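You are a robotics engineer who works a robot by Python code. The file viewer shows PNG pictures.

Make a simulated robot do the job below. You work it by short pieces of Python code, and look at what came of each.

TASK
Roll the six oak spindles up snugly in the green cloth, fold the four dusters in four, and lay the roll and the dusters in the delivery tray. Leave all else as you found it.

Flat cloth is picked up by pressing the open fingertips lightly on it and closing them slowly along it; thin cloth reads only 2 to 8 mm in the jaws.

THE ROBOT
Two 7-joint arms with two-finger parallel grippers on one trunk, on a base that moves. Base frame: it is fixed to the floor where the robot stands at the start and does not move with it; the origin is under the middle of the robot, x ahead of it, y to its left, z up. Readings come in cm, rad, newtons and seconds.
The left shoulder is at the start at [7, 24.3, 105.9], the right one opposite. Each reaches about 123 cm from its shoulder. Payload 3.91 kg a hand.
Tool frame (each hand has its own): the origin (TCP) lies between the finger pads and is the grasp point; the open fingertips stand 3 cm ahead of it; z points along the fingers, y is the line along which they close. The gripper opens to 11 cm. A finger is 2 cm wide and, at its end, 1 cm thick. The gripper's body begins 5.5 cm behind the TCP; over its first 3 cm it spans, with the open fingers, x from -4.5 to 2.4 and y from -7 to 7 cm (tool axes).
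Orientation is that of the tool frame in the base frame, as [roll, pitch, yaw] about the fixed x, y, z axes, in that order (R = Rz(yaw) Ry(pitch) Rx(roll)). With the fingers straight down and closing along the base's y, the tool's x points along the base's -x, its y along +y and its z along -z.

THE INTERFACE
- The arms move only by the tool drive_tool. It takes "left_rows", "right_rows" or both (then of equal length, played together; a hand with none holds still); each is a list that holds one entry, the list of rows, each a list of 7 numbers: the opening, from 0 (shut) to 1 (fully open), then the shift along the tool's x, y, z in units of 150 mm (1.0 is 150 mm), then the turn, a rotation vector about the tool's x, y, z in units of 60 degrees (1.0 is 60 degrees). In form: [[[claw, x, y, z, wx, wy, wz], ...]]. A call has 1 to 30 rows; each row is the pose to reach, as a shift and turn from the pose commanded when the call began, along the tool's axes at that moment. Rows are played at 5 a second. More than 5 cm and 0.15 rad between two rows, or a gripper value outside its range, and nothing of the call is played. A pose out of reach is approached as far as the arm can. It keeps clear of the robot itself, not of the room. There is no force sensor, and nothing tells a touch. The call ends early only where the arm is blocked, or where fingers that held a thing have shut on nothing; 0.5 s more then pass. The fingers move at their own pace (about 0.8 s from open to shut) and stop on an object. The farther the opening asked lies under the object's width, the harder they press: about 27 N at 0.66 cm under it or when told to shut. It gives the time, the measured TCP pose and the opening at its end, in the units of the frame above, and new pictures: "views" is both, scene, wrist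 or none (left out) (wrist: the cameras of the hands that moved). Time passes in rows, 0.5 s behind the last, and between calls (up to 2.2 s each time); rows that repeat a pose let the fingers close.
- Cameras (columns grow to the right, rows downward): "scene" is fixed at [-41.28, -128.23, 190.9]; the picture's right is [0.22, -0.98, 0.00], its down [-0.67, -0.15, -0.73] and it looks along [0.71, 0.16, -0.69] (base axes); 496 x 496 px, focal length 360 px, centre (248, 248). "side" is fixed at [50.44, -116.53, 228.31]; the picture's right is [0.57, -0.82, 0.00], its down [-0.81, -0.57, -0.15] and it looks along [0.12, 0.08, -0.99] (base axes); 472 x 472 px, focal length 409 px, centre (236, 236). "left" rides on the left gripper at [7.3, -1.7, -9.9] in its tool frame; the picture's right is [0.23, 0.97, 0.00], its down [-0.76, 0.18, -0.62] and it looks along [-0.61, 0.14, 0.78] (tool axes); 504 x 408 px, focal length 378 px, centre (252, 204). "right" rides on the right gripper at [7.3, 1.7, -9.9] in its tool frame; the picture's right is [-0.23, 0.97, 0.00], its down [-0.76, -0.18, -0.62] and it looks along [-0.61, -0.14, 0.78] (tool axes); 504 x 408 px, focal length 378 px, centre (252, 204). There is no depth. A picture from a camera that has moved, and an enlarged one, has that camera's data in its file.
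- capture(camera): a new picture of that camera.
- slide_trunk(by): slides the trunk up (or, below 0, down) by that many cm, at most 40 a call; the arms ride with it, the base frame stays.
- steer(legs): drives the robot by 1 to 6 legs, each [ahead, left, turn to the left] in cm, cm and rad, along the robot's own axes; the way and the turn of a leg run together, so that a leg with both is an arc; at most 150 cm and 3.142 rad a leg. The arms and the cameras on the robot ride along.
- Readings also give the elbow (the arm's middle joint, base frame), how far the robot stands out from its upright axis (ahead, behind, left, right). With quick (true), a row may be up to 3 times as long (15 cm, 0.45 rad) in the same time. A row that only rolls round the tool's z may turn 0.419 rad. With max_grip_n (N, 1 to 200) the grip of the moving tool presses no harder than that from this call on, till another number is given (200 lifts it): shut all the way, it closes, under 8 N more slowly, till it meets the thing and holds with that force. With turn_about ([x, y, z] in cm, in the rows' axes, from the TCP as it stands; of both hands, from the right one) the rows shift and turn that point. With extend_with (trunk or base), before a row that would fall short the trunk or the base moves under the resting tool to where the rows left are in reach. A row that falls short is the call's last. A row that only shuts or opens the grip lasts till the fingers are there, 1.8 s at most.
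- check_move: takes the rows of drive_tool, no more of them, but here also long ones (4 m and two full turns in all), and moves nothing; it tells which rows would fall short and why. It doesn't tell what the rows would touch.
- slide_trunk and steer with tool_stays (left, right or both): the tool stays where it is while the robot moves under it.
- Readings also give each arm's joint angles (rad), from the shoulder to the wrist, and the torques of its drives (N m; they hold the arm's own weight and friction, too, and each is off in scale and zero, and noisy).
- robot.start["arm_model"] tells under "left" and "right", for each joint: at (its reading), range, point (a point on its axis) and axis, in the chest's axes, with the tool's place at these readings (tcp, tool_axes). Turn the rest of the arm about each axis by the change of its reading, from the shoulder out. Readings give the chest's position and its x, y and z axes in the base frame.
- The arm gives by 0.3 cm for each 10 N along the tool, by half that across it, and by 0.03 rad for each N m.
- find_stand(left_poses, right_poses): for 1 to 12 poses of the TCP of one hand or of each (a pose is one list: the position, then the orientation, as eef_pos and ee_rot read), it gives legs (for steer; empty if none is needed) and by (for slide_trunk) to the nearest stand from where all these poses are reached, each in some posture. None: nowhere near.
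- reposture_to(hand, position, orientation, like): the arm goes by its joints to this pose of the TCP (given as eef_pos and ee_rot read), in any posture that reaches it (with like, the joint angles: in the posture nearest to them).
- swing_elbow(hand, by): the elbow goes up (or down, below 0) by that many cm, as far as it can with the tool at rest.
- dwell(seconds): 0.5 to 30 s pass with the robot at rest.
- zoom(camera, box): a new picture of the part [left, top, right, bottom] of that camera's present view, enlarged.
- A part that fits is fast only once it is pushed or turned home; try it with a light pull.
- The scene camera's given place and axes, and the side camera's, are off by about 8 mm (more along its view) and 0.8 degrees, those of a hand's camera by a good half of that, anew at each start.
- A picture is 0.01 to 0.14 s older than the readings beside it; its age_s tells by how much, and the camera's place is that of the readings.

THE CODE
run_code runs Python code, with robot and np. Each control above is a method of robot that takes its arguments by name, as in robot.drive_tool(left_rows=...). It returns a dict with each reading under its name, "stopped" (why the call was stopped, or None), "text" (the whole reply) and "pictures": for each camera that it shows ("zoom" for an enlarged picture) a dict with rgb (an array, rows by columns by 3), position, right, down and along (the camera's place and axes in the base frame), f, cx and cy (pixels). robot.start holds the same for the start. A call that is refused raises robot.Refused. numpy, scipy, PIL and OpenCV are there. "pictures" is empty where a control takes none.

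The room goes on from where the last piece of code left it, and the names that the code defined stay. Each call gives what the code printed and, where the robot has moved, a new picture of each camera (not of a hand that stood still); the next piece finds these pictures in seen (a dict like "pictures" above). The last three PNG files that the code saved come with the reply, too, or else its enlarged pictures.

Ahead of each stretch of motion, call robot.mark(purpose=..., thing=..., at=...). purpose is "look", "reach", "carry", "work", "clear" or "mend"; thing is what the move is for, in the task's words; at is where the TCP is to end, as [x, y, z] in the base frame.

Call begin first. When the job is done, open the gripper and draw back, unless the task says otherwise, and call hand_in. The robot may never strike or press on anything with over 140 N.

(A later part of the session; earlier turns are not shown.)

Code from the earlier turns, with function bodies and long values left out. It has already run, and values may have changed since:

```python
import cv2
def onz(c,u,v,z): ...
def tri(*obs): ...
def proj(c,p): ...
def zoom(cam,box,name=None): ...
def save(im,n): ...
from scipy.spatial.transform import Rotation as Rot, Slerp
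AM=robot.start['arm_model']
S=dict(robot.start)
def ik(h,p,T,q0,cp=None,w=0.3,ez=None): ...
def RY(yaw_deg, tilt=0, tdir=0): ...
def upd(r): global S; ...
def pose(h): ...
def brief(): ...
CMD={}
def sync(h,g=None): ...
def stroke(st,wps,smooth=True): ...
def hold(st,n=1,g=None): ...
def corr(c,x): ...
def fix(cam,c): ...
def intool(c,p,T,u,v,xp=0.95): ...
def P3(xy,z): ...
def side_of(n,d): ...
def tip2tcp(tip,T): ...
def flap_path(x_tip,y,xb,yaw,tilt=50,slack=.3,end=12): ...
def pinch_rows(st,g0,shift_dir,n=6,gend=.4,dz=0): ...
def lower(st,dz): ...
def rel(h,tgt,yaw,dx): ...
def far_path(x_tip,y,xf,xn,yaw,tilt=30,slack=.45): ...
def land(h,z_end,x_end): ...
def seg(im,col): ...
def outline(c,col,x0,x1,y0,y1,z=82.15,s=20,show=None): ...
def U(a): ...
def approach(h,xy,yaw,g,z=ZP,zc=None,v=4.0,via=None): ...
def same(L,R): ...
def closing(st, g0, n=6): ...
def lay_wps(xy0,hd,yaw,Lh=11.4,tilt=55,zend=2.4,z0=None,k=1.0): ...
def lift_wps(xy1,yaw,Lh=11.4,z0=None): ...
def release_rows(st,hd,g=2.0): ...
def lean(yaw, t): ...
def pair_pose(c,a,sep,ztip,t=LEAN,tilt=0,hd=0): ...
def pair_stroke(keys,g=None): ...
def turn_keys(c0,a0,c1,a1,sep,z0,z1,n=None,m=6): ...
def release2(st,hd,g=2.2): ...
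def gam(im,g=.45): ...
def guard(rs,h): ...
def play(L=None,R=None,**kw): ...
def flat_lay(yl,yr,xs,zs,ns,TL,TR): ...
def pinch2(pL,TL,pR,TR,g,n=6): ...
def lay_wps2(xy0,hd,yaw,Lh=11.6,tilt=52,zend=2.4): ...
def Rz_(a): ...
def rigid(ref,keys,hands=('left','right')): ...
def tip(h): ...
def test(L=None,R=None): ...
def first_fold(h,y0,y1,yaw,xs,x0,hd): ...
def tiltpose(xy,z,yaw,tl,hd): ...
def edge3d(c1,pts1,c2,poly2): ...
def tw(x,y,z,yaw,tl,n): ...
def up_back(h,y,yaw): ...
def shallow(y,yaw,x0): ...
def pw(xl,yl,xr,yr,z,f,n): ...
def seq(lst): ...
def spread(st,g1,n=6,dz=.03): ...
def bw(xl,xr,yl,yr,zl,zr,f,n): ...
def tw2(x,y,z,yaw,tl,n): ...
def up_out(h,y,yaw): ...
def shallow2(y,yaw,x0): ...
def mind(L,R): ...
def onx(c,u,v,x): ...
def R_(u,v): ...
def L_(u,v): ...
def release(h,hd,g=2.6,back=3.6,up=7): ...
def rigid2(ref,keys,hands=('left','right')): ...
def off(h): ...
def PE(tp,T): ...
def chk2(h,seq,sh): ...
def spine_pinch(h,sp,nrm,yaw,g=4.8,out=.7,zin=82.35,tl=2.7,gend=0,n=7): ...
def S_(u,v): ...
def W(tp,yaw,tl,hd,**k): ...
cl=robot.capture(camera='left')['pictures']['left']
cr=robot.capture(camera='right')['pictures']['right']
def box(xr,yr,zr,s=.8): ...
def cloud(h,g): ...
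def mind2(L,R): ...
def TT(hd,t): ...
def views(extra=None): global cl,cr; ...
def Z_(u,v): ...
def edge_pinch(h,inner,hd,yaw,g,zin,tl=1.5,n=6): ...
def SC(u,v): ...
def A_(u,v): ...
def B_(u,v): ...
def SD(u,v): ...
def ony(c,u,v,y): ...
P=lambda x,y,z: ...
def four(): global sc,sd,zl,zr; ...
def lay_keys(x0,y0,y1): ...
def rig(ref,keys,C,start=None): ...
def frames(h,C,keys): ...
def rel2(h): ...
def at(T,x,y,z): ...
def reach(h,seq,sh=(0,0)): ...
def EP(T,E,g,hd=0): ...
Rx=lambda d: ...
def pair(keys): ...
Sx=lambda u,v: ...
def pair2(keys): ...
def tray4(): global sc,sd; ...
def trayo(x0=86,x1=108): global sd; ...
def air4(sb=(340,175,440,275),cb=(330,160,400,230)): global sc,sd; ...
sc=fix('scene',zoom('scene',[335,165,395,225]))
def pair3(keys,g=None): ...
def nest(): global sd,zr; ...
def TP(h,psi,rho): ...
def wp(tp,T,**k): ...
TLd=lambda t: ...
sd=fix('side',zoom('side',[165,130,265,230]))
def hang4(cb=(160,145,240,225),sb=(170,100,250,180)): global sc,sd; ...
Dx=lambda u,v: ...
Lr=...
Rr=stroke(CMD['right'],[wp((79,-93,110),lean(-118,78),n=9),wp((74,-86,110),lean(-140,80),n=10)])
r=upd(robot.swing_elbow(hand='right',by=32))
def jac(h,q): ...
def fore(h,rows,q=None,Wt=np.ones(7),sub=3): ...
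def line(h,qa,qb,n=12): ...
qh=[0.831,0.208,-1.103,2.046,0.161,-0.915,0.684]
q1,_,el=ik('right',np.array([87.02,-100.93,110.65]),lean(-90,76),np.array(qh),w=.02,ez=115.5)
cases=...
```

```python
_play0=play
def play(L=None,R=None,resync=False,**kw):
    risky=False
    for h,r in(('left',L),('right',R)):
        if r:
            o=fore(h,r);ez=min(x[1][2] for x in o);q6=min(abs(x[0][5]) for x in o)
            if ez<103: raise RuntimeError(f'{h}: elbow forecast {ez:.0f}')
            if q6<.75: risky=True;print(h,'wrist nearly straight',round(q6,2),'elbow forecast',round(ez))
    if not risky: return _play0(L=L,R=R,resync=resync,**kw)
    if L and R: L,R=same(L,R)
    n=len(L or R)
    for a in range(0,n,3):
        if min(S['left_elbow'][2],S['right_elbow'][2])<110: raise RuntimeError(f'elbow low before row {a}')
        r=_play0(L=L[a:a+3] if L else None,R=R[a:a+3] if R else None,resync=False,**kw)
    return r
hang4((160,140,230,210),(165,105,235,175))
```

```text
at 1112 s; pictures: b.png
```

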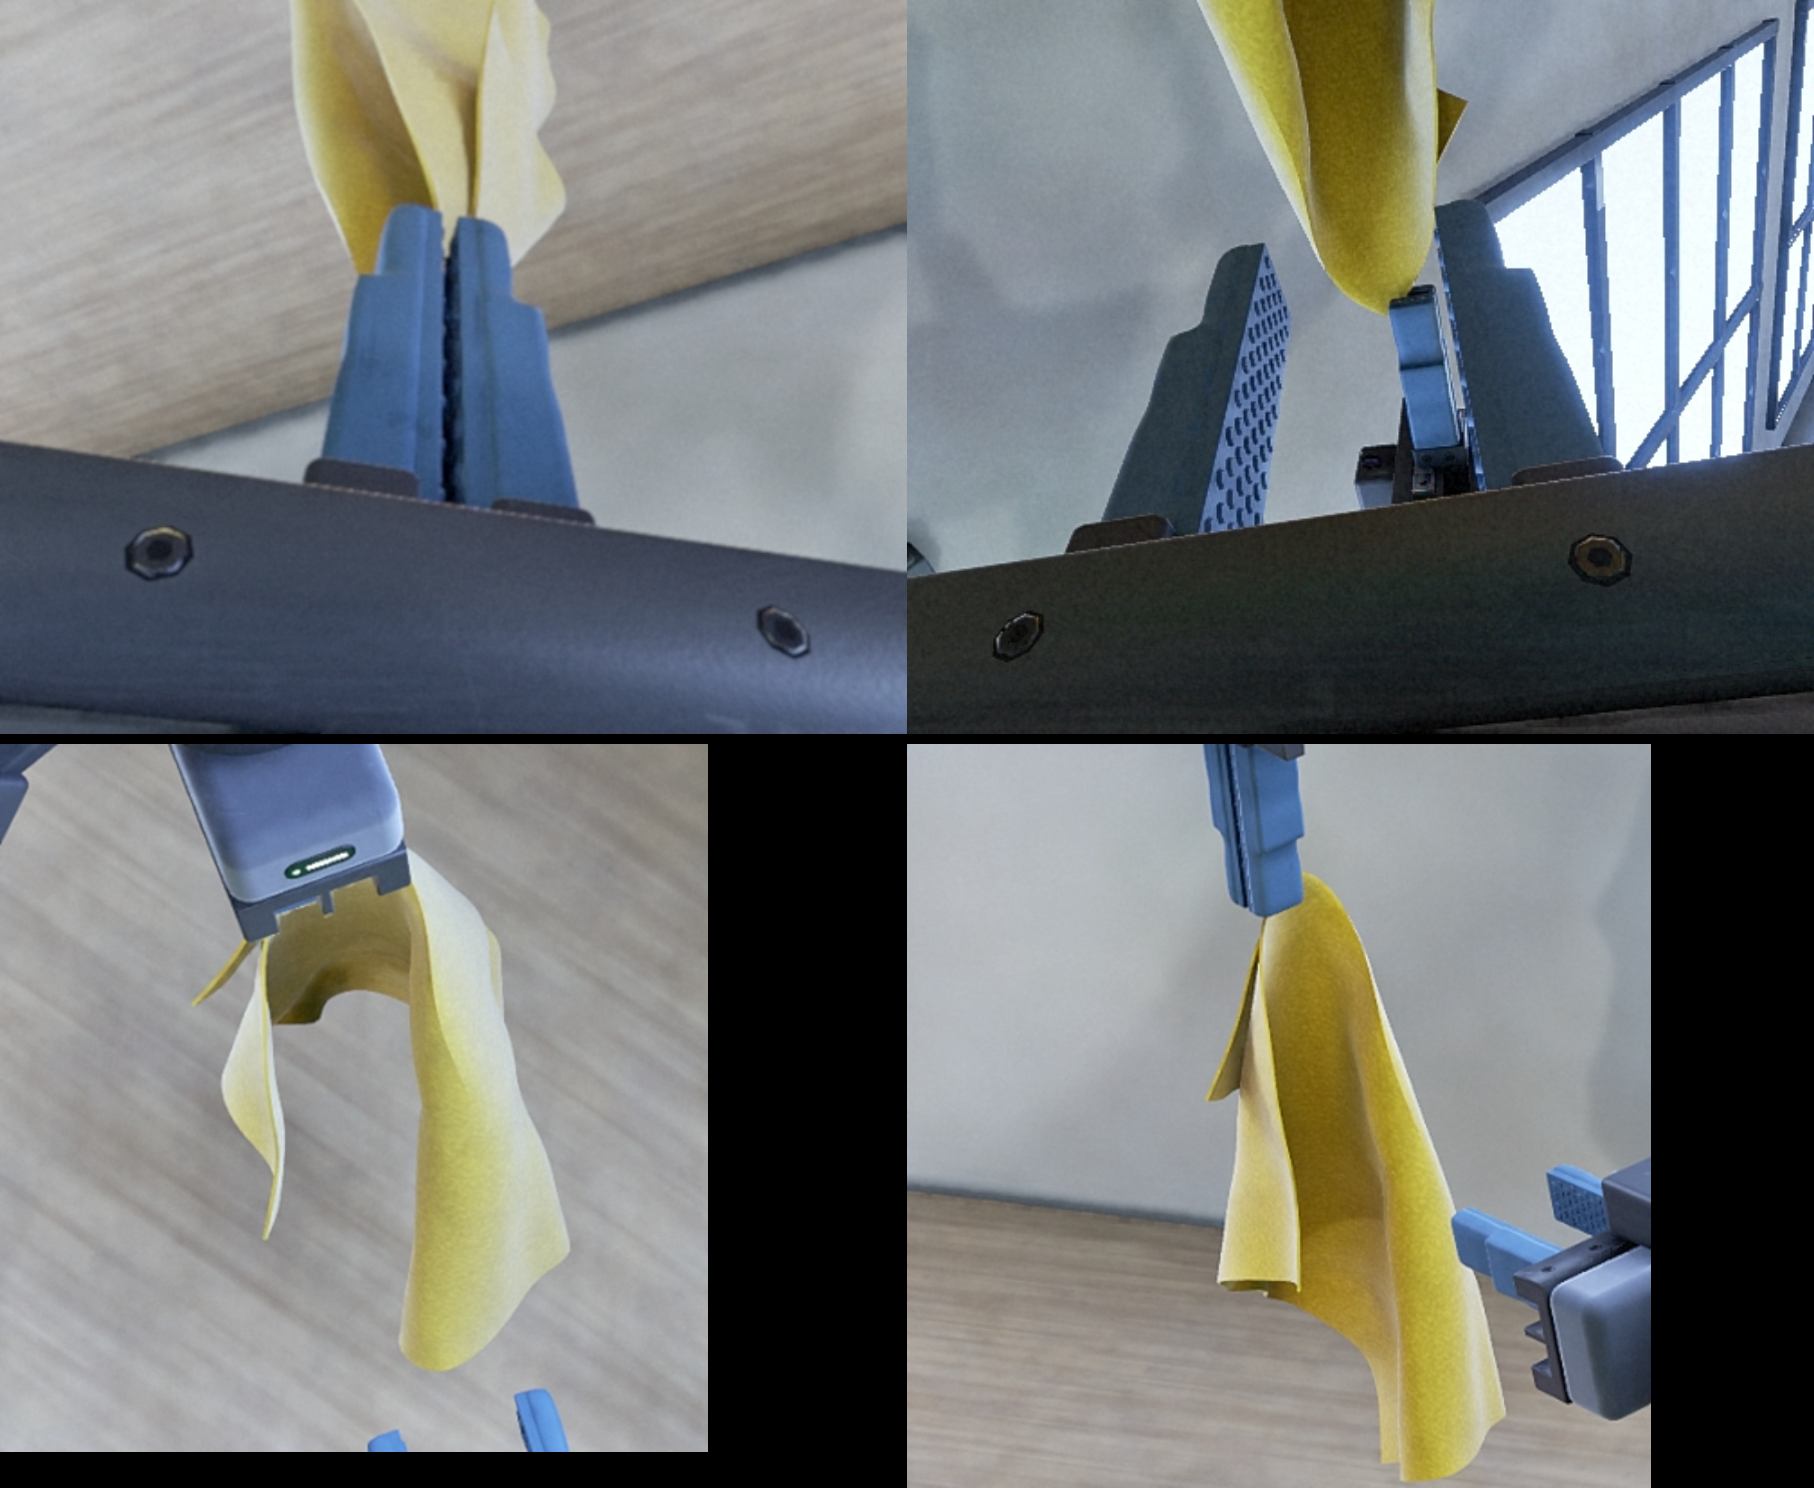

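```python
nub=tip('left')-CMD['left'][1][:,0]*1.0;print(nub)
for nm,a,b in [('A',(195,1003),(1211,1100)),('B',(268,1240),(1299,1288)),('B side',(222,1085),(1220,1281)),('lobe',(440,1370),(1420,1480)),('C',(570,1248),(1505,1412))]:
    p,r=tri((sd,*Dx(*a)),(sc,*Sx(*b)));print(nm,p.round(1),r,round(float(np.linalg.norm(p-nub)),1),'L',(proj(cl,p)*1.8).round(),'R',(proj(cr,p)*1.8+[907,0]).round())
print(tri((cr,*R_(1467,102)),(sc,*Sx(1211,1100))),tri((cr,*R_(1467,102)),(cl,*L_(495,2))))
```

```text
[ 86.77 -78.61 116.91]
A [ 83.3 -75.6 109.5] [0.11, 0.11] 8.8 L [507.  15.] R [1470.  105.]
B [ 79.9 -79.8 103.3] [0.03, 0.03] 15.3 L [341. -79.] R [1461.  -91.]
B side [ 84.  -74.7 100.2] [0.02, 0.02] 17.4 L [522. -25.] R [1430. -169.]
lobe [ 81.9 -83.8  92.8] [0.43, 0.43] 25.1 L [314. -20.] R [1196. -655.]
C [ 88.3 -85.2  92.1] [0.02, 0.02] 25.7 L [349. 112.] R [ 992. -514.]
(array([ 83.39, -75.63, 109.32]), [0.03, 0.03]) (array([ 83.01, -75.89, 109.22]), [0.16, 0.16])
at 1112 s; pictures: none, as the robot has not moved
```

```python
E=edge3d(sc,[Sx(*q) for q in((1272,1020),(1288,1110),(1297,1200),(1299,1288))],sd,[Dx(*q) for q in((262,945),(266,1020),(272,1100),(281,1165),(277,1205),(268,1240))])
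print('lobe',[onz(sd,*Dx(420,1110),z).round(1).tolist() for z in (101,104,107)])
Bc=np.array([79.9,-79.8,103.3]);TB=lean(-128,80);d=TB[:,2]
ent=Bc+np.array([.35,.2,1.55])
Rr=stroke(CMD['right'],[wp(ent-d*7+[0,0,1],TB,g=3.6,n=4),wp(ent-d*3.0,TB,n=4)])
print(mind2(hold(CMD['left'],len(Rr)),Rr),fore('right',Rr)[-1]); test(R=Rr)
robot.mark(purpose='reach',thing='yellow duster',at=Rr[-1][0].round(1).tolist())
play(R=Rr)
hang4((160,140,230,210),(165,105,235,175))
```

```text
(243.33333333333334, 184.0) [177. 179.] (array([ 83.08, -78.74, 113.48]), [0.01, 0.01])
(254.0, 244.0) [181. 237.] (array([ 81.86, -79.45, 110.29]), [0.0, 0.0])
(260.0, 304.0) [187. 276.] (array([ 81.52, -79.51, 106.39]), [0.0, 0.0])
(261.3333333333333, 362.6666666666667) [181. 323.] (array([ 80.36, -79.6 , 103.  ]), [0.0, 0.0])
lobe [[86.8, -80.6, 101.0], [85.9, -81.5, 104.0], [85.1, -82.3, 107.0]]
(12.35, 9, [1.0, -1.0, 3.0], [-1.0, -2.5, 3.0]) (array([ 1.41,  0.16, -1.76,  1.85, -0.13, -0.83,  1.63]), array([  70.21, -147.98,  118.17]), array([ 65.1 , -99.  , 109.19]))
right 10 rows; max step 1.45 0.004
every row is in reach
right at [ 76.66 -84.26 105.91] err [ 0.05 -0.    0.02] rot err [-0.001, -0.004, -0.001] gap 3.68 elbow [70.1, -148.4, 118.5] t 1113.9
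at 1114 s; pictures: scene, right, side, b.png
```

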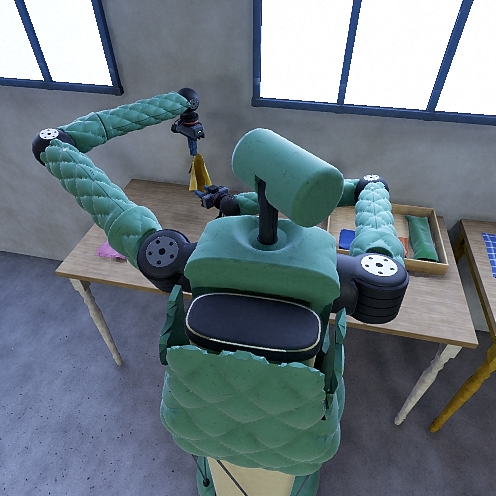

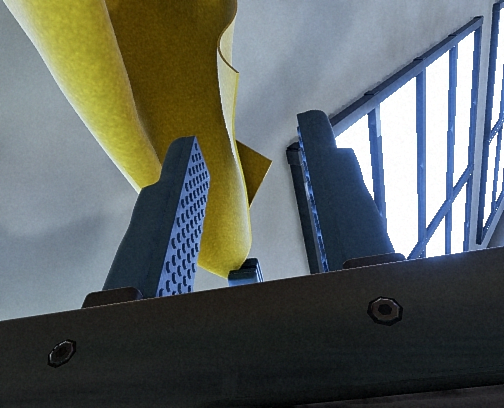

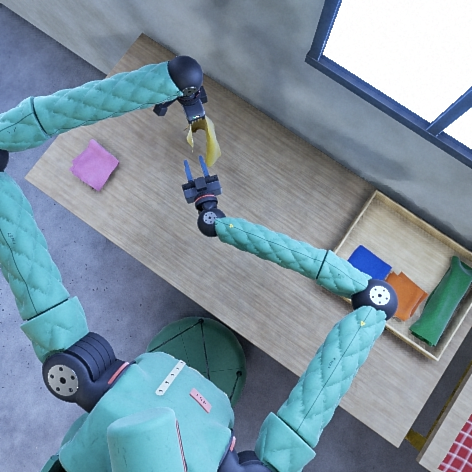

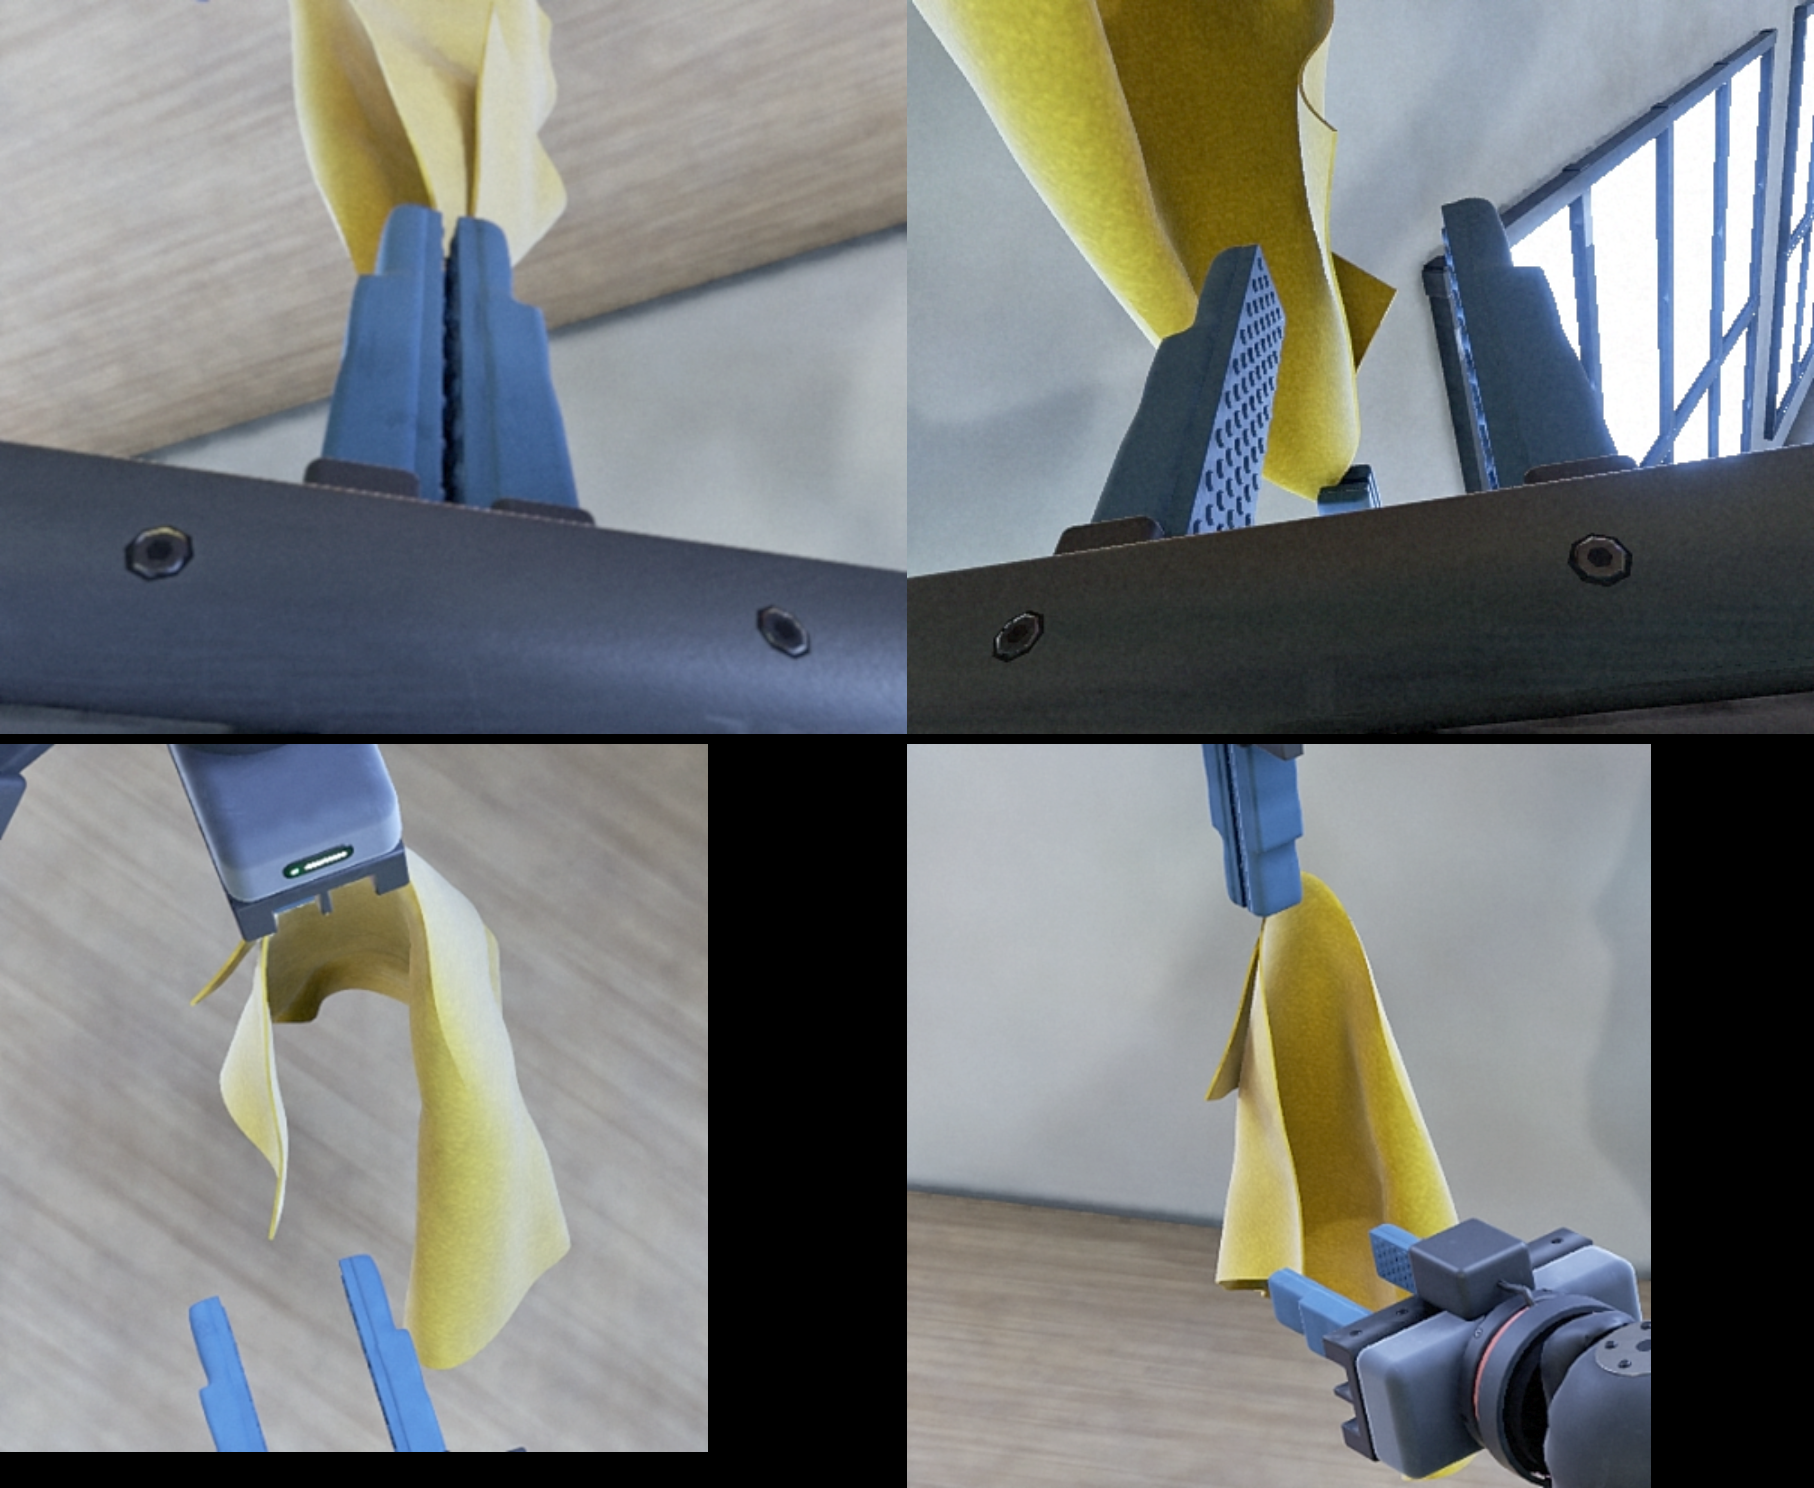

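```python
tg=ent+d*4.3+np.array([.79,-.62,0])*.3
Rr=stroke(CMD['right'],[wp(tg,TB,n=6)])
Rr+=[(Rr[-1][0],TB,g) for g in (2.7,1.8,.9,0,0,0)]
robot.mark(purpose='reach',thing='yellow duster',at=Rr[-1][0].round(1).tolist())
play(R=Rr)
zr=zoom('right',[170,60,330,220])
sc=fix('scene',zoom('scene',[160,140,230,210]))
views([gam(cv2.resize(i['rgb'],None,fx=1.5,fy=1.5),.8) for i in (zr,sc)])
```

```text
right wrist nearly straight 0.74 elbow forecast 118
right at [ 78.19 -82.45 105.53] err [ 0.02 -0.02  0.06] rot err [-0.001, -0.004, -0.002] gap 3.68 elbow [70.2, -146.7, 118.4] t 1115.1
right at [ 80.47 -79.65 104.82] err [-0.03  0.04 -0.02] rot err [-0.001, -0.004, -0.001] gap 3.68 elbow [70.1, -144.1, 118.1] t 1116.1
right at [ 81.26 -78.76 104.67] err [-0.02  0.02  0.05] rot err [-0.002, -0.003, -0.001] gap 2.67 elbow [70.1, -143.2, 117.9] t 1117.9
right at [ 81.31 -78.71 104.65] err [0.03 0.07 0.03] rot err [0.002, 0.003, -0.003] gap 0.23 elbow [70.0, -143.2, 117.7] t 1128.7
right at [ 81.31 -78.71 104.65] err [0.03 0.07 0.03] rot err [0.002, 0.003, -0.003] gap 0.23 elbow [70.0, -143.2, 117.7] t 1129.2
at 1129 s; pictures: scene, right, side, b.png
```

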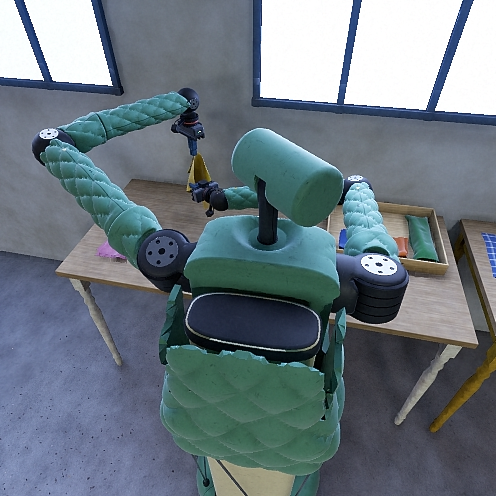

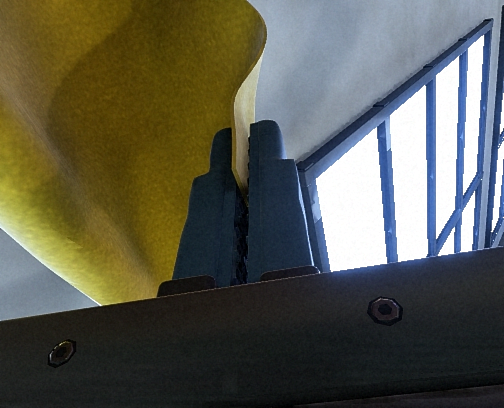

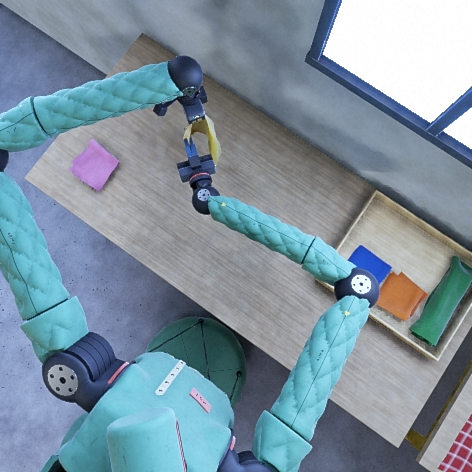

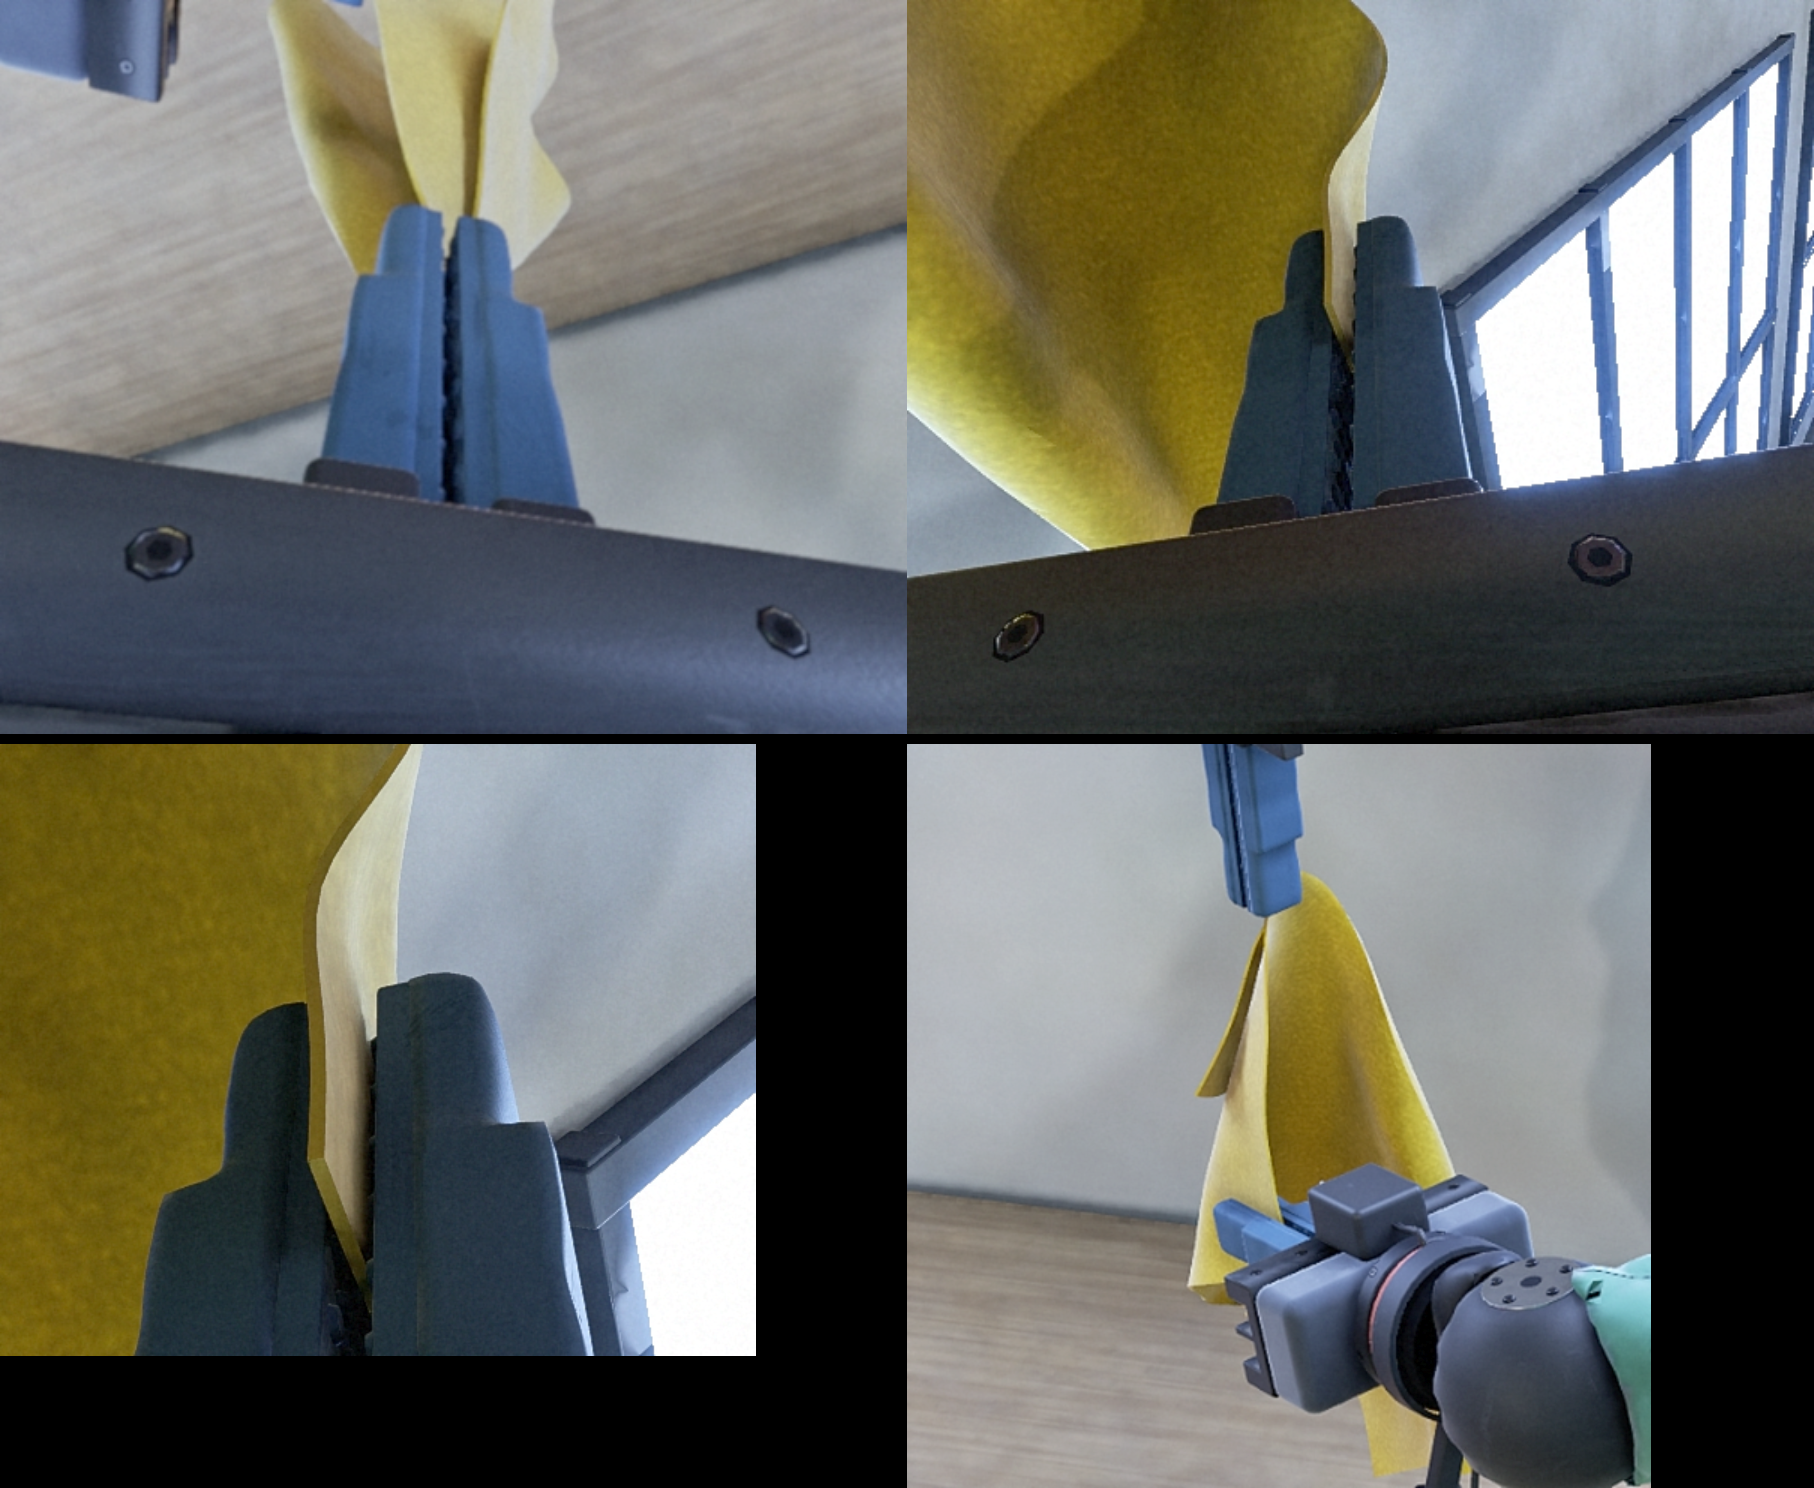

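```python
Rr=stroke(CMD['right'],[wp((83,-80,110),lean(-126,58),n=4),wp((84,-84,117),lean(-112,30),n=5),wp((86,-85,119.5),lean(-88,18),n=5),wp((86,-85,119.5),lean(-70,15),n=4)])
Lr=stroke(CMD['left'],[wp((86,-75,117),lean(142,5),n=4),wp((85,-72,114),lean(134,16),n=5),wp((84,-72,112),lean(128,24),g=3.3,n=3),wp((82,-66,105),lean(110,48),n=6)])
print(mind2(Lr,Rr),[round(float(np.linalg.norm((a[0]+3*a[1][:,2])-(b[0]+3*b[1][:,2]))),1) for a,b in zip(Lr,Rr)])
for h,r in(('left',Lr),('right',Rr)):
    o=fore(h,r);print(h,[round(x[1][2]) for x in o],[round(x[0][5],2) for x in o])
test(Lr,Rr)
```

```text
(4.69, 6, [-2.4, -7.0, -5.5], [-5.5, 1.9, -7.5]) [12.8, 11.7, 10.5, 9.6, 8.9, 8.5, 8.6, 9.4, 10.7, 12.0, 12.9, 13.5, 14.5, 16.1, 18.0, 19.6, 21.2, 22.7, 23.8, 24.2]
left [138, 138, 138, 137, 137, 136, 136, 135, 134, 133, 133, 132, 131, 130, 130, 129, 128, 127, 127, 127] [np.float64(-1.57), np.float64(-1.56), np.float64(-1.54), np.float64(-1.53), np.float64(-1.5), np.float64(-1.47), np.float64(-1.44), np.float64(-1.4), np.float64(-1.36), np.float64(-1.33), np.float64(-1.28), np.float64(-1.24), np.float64(-1.19), np.float64(-1.14), np.float64(-1.1), np.float64(-1.07), np.float64(-1.04), np.float64(-1.04), np.float64(-1.04), np.float64(-1.04)]
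right [119, 123, 128, 133, 139, 145, 151, 153, 151, 150, 149, 148, 147, 146, 146, 145, 145, 144, 144, 144] [np.float64(-0.73), np.float64(-0.73), np.float64(-0.7), np.float64(-0.67), np.float64(-0.61), np.float64(-0.51), np.float64(-0.38), np.float64(-0.41), np.float64(-0.57), np.float64(-0.71), np.float64(-0.81), np.float64(-0.9), np.float64(-0.98), np.float64(-1.06), np.float64(-1.12), np.float64(-1.17), np.float64(-1.21), np.float64(-1.24), np.float64(-1.27), np.float64(-1.28)]
left 20 rows; max step 1.79 0.087
right 20 rows; max step 1.93 0.109
every row is in reach
at 1129 s; pictures: scene, side
```

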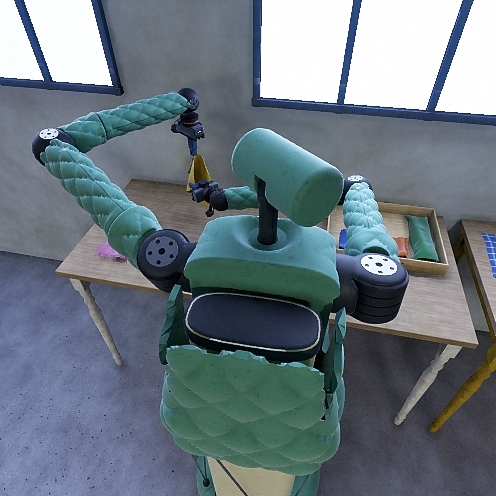

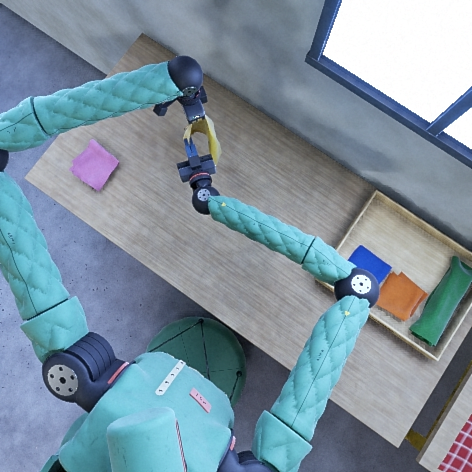

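```python
def play(L=None,R=None,resync=False,**kw):
    risky=[]
    for h,r in(('left',L),('right',R)):
        if r:
            o=fore(h,r);ez=min(x[1][2] for x in o);q6=min(abs(x[0][5]) for x in o)
            if ez<103: raise RuntimeError(f'{h}: elbow forecast {ez:.0f}')
            if q6<.68: risky.append(h);print(h,'wrist nearly straight',round(q6,2),'elbow forecast',round(ez))
    if not risky: return _play0(L=L,R=R,resync=resync,**kw)
    if L and R: L,R=same(L,R)
    n=len(L or R);a=0
    while a<n:
        z=min(S[h+'_elbow'][2] for h in risky)
        if z<109: raise RuntimeError(f'elbow low before row {a}')
        k=int((z-99)/3.3)
        r=_play0(L=L[a:a+k] if L else None,R=R[a:a+k] if R else None,resync=False,**kw);a+=k
    return r
robot.mark(purpose='mend',thing='yellow duster',at=Rr[-1][0].round(1).tolist())
play(L=Lr,R=Rr)
hang4((165,140,245,220),(165,105,255,195));brief()
```

```text
right wrist nearly straight 0.38 elbow forecast 119
left at [ 85.66 -74.66 119.82] err [-0.08  0.21 -0.01] rot err [0.008, -0.001, -0.0] gap 0.14 elbow [39.9, -49.1, 137.3] t 1131.3
right at [ 81.44 -81.95 111.66] err [-0.15  0.07  0.11] rot err [-0.003, -0.002, -0.003] gap 0.23 elbow [69.4, -142.6, 139.8] t 1131.3
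left at [ 81.92 -66.11 109.53] err [ 0.01  0.17 -0.06] rot err [0.005, 0.003, 0.0] gap 3.36 elbow [27.2, -43.6, 128.4] t 1135.5
right at [ 86.07 -85.75 122.4 ] err [-0.08  0.08  0.02] rot err [-0.0, 0.001, 0.001] gap 0.23 elbow [67.6, -138.5, 144.7] t 1135.5
left at [ 81.21 -63.8  107.02] err [-0.03  0.11  0.01] rot err [0.003, 0.002, -0.0] gap 3.36 elbow [26.3, -43.4, 127.2] t 1137.4
right at [ 86.14 -85.67 122.49] err [-0.13  0.06  0.09] rot err [0.001, 0.004, -0.002] gap 0.23 elbow [67.7, -137.5, 143.9] t 1137.4
t 1137.4 stopped None base [9.14, -121.24, 0.026]
  left [81.21, -63.8, 107.02] [3.142, 0.834, 1.92] gap 3.36 elbow [26.3, -43.4, 127.2] q [1.627, 1.41, -1.752, 1.672, 2.351, -1.052, -1.257]
  right [86.14, -85.67, 122.49] [3.138, 0.264, -1.225] gap 0.23 elbow [67.7, -137.5, 143.9] q [1.899, -0.045, -1.758, 1.225, 2.112, -1.288, -0.695]
at 1140 s; pictures: scene, right, left, side, b.png
```

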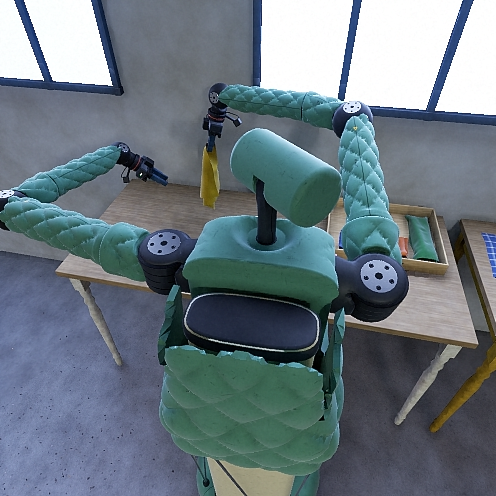

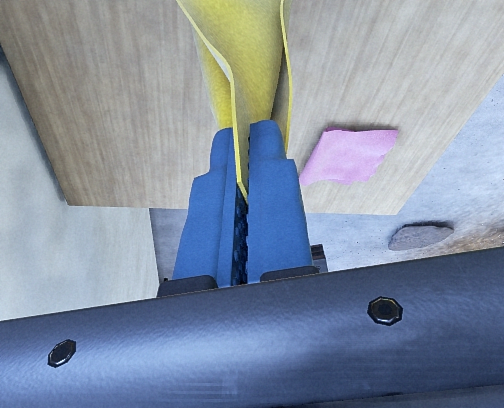

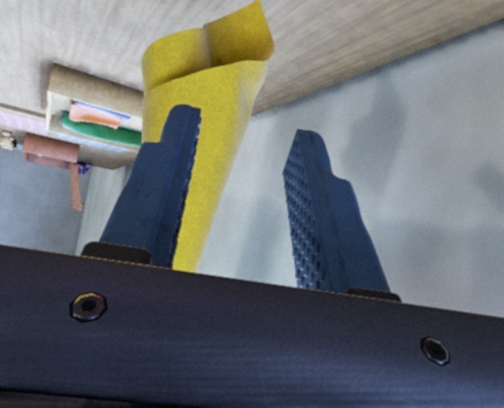

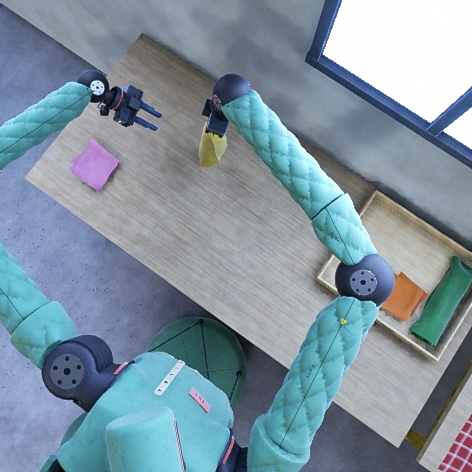

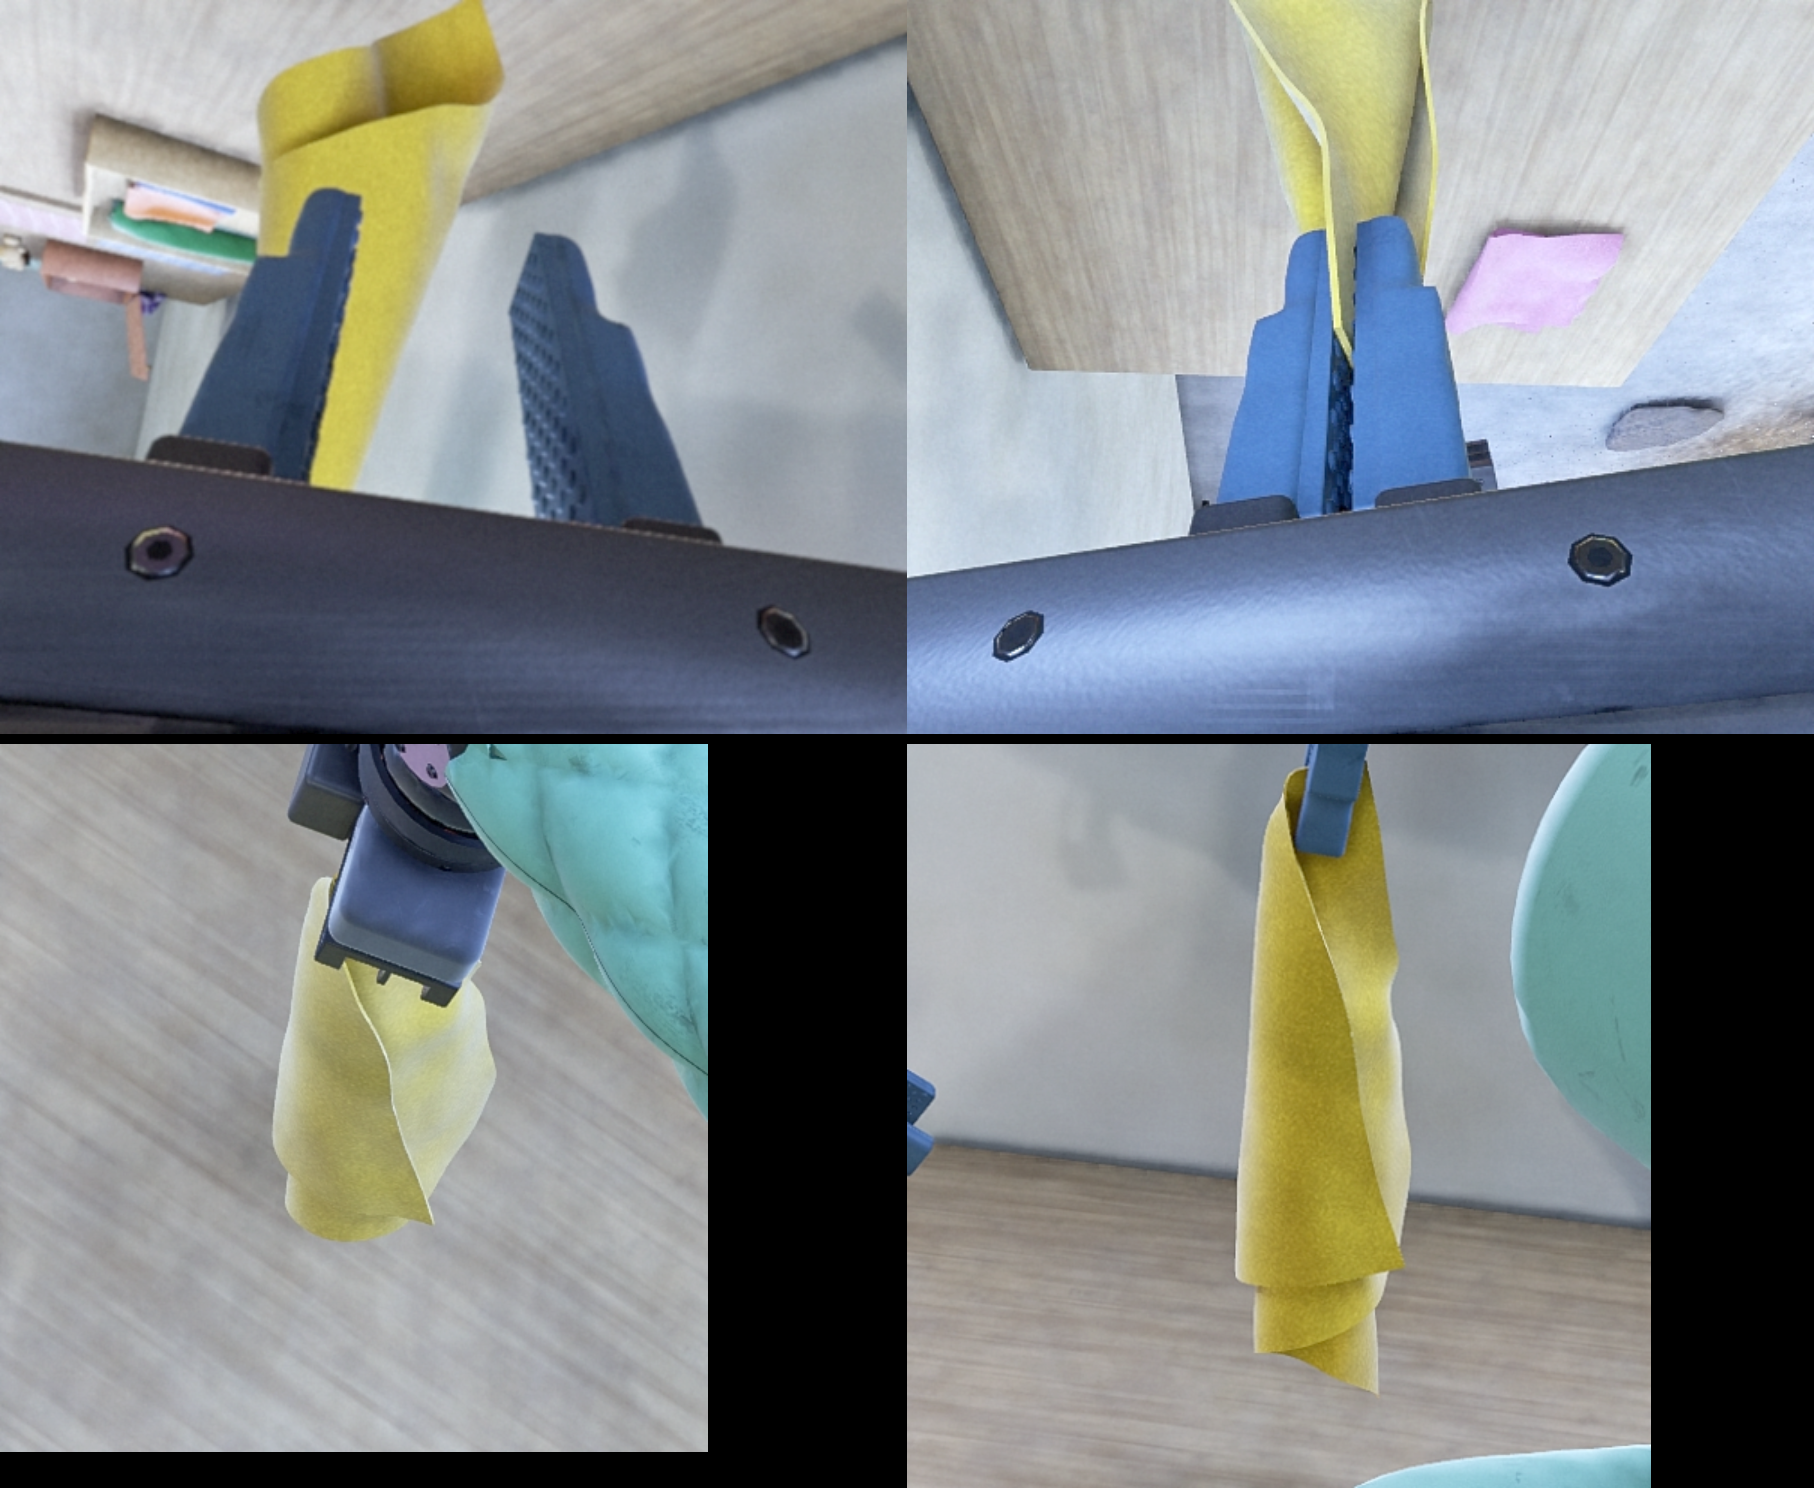

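```python
A,r=tri((sd,*Dx(433,1225)),(sc,*Sx(1404,1268)));print(A,r,np.linalg.norm(A-tip('right')))
print('top edge');E=edge3d(sc,[Sx(*q) for q in((1355,1080),(1372,1170),(1388,1225))],sd,[Dx(*q) for q in((345,965),(370,1020),(388,1065),(395,1115),(412,1170),(433,1225))])
print('side edge');E2=edge3d(sc,[Sx(*q) for q in((1370,1274),(1330,1283),(1280,1286),(1238,1278))],sd,[Dx(*q) for q in((433,1225),(400,1215),(360,1210),(320,1195),(290,1172),(274,1140))])
print(tri((cl,*L_(270,160)),(sc,*Sx(1240,1280))))
z=fix('side',zoom('side',[195,135,235,175]));save(gam(cv2.resize(z['rgb'],None,fx=1.8,fy=1.8),1.6),'a.png')
```

```text
[ 82.64 -88.58  99.99] [0.27, 0.27] 20.11900007879517
top edge
(298.6666666666667, 224.0) [260. 227.] (array([ 84.13, -86.18, 108.93]), [0.0, 0.0])
(310.0, 284.0) [268. 263.] (array([ 83.83, -86.72, 104.4 ]), [0.01, 0.01])
(320.6666666666667, 320.6666666666667) [276. 288.] (array([ 83.53, -87.39, 101.67]), [0.01, 0.01])
side edge
(308.6666666666667, 353.3333333333333) [256. 313.] (array([ 81.94, -86.86,  99.93]), [0.0, 0.0])
(282.0, 359.3333333333333) [227. 306.] (array([ 81.37, -85.07,  99.56]), [0.01, 0.01])
(248.66666666666666, 361.3333333333333) [195. 287.] (array([ 81.36, -82.6 ,  99.05]), [0.01, 0.01])
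(220.66666666666666, 356.0) [183. 264.] (array([ 82.17, -80.61,  98.59]), [0.35, 0.35])
(array([ 80.62, -80.84,  99.35]), [0.25, 0.25])
at 1141 s; pictures: a.png
```

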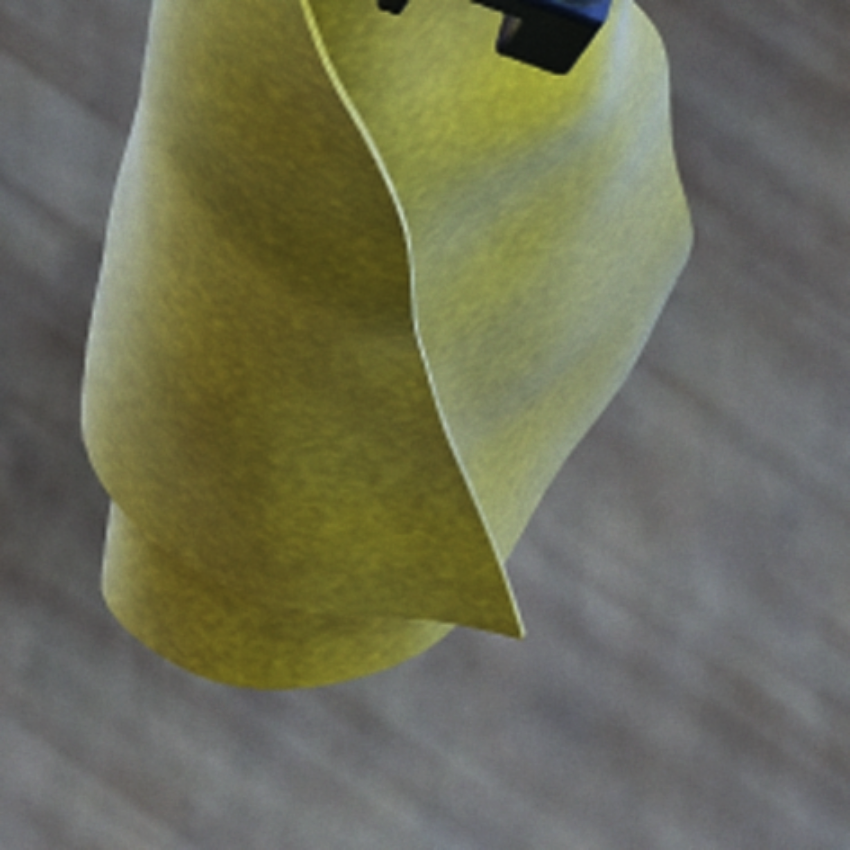

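```python
Rr=stroke(CMD['right'],[wp((86,-85,119.5),lean(-78,15),n=2),wp((86,-85,119.5),lean(-135,15),n=7.5),wp((86,-85,119.5),lean(-191,15),n=7.5),wp((86,-85,119.5),lean(-199,15),n=2)])
for mid in [(lean(135,48),lean(160,62)),(lean(125,66),lean(145,80))]:
    Lr=stroke(CMD['left'],[wp((79,-69,104),mid[0],n=6),wp((76,-74,103),mid[1],n=6),wp((77,-77,101.8),lean(160,86),g=3.2,n=7)])
    print(mind2(Lr,Rr))
    for h,r in(('left',Lr),('right',Rr)):
        o=fore(h,r);print(h,[round(x[1][2]) for x in o],[float(round(x[0][5],2)) for x in o],o[-1][0].round(2))
```

```text
(18.34, 11, [-5.5, -3.5, -7.5], [2.4, 7.0, -5.5])
left [126, 126, 126, 126, 126, 126, 126, 126, 126, 126, 126, 125, 125, 125, 125, 125, 125, 125, 125, 124, 124] [-1.03, -0.98, -0.91, -0.85, -0.78, -0.73, -0.67, -0.59, -0.5, -0.43, -0.38, -0.36, -0.36, -0.34, -0.31, -0.31, -0.34, -0.38, -0.44, -0.49, -0.51] [ 1.47  1.51 -2.    2.2  -1.01 -0.51  2.33]
right [143, 144, 144, 145, 146, 148, 149, 150, 151, 152, 153, 154, 155, 156, 156, 157, 157, 157, 157, 157, 157] [-1.29, -1.27, -1.24, -1.21, -1.17, -1.14, -1.11, -1.09, -1.07, -1.05, -1.05, -1.04, -1.05, -1.05, -1.07, -1.08, -1.1, -1.12, -1.14, -1.15, -1.15] [ 2.24 -0.28 -2.21  1.24  2.26 -1.15  1.56]
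(19.33, 20, [-1.0, -2.7, 3.0], [1.0, 1.0, 3.0])
left [126, 126, 126, 126, 126, 125, 125, 125, 125, 125, 125, 125, 124, 118, 117, 116, 115, 117, 121, 127, 127] [-1.03, -0.98, -0.91, -0.84, -0.77, -0.7, -0.63, -0.54, -0.45, -0.36, -0.28, -0.22, -0.21, -0.07, -0.02, 0.04, 0.09, 0.17, 0.3, 0.54, 0.56] [ 2.01  1.48 -2.57  2.2   2.1   0.56 -0.75]
right [143, 144, 144, 145, 146, 148, 149, 150, 151, 152, 153, 154, 155, 156, 156, 157, 157, 157, 157, 157, 157] [-1.29, -1.27, -1.24, -1.21, -1.17, -1.14, -1.11, -1.09, -1.07, -1.05, -1.05, -1.04, -1.05, -1.05, -1.07, -1.08, -1.1, -1.12, -1.14, -1.15, -1.15] [ 2.24 -0.28 -2.21  1.24  2.26 -1.15  1.56]
at 1141 s; pictures: none, as the robot has not moved
```

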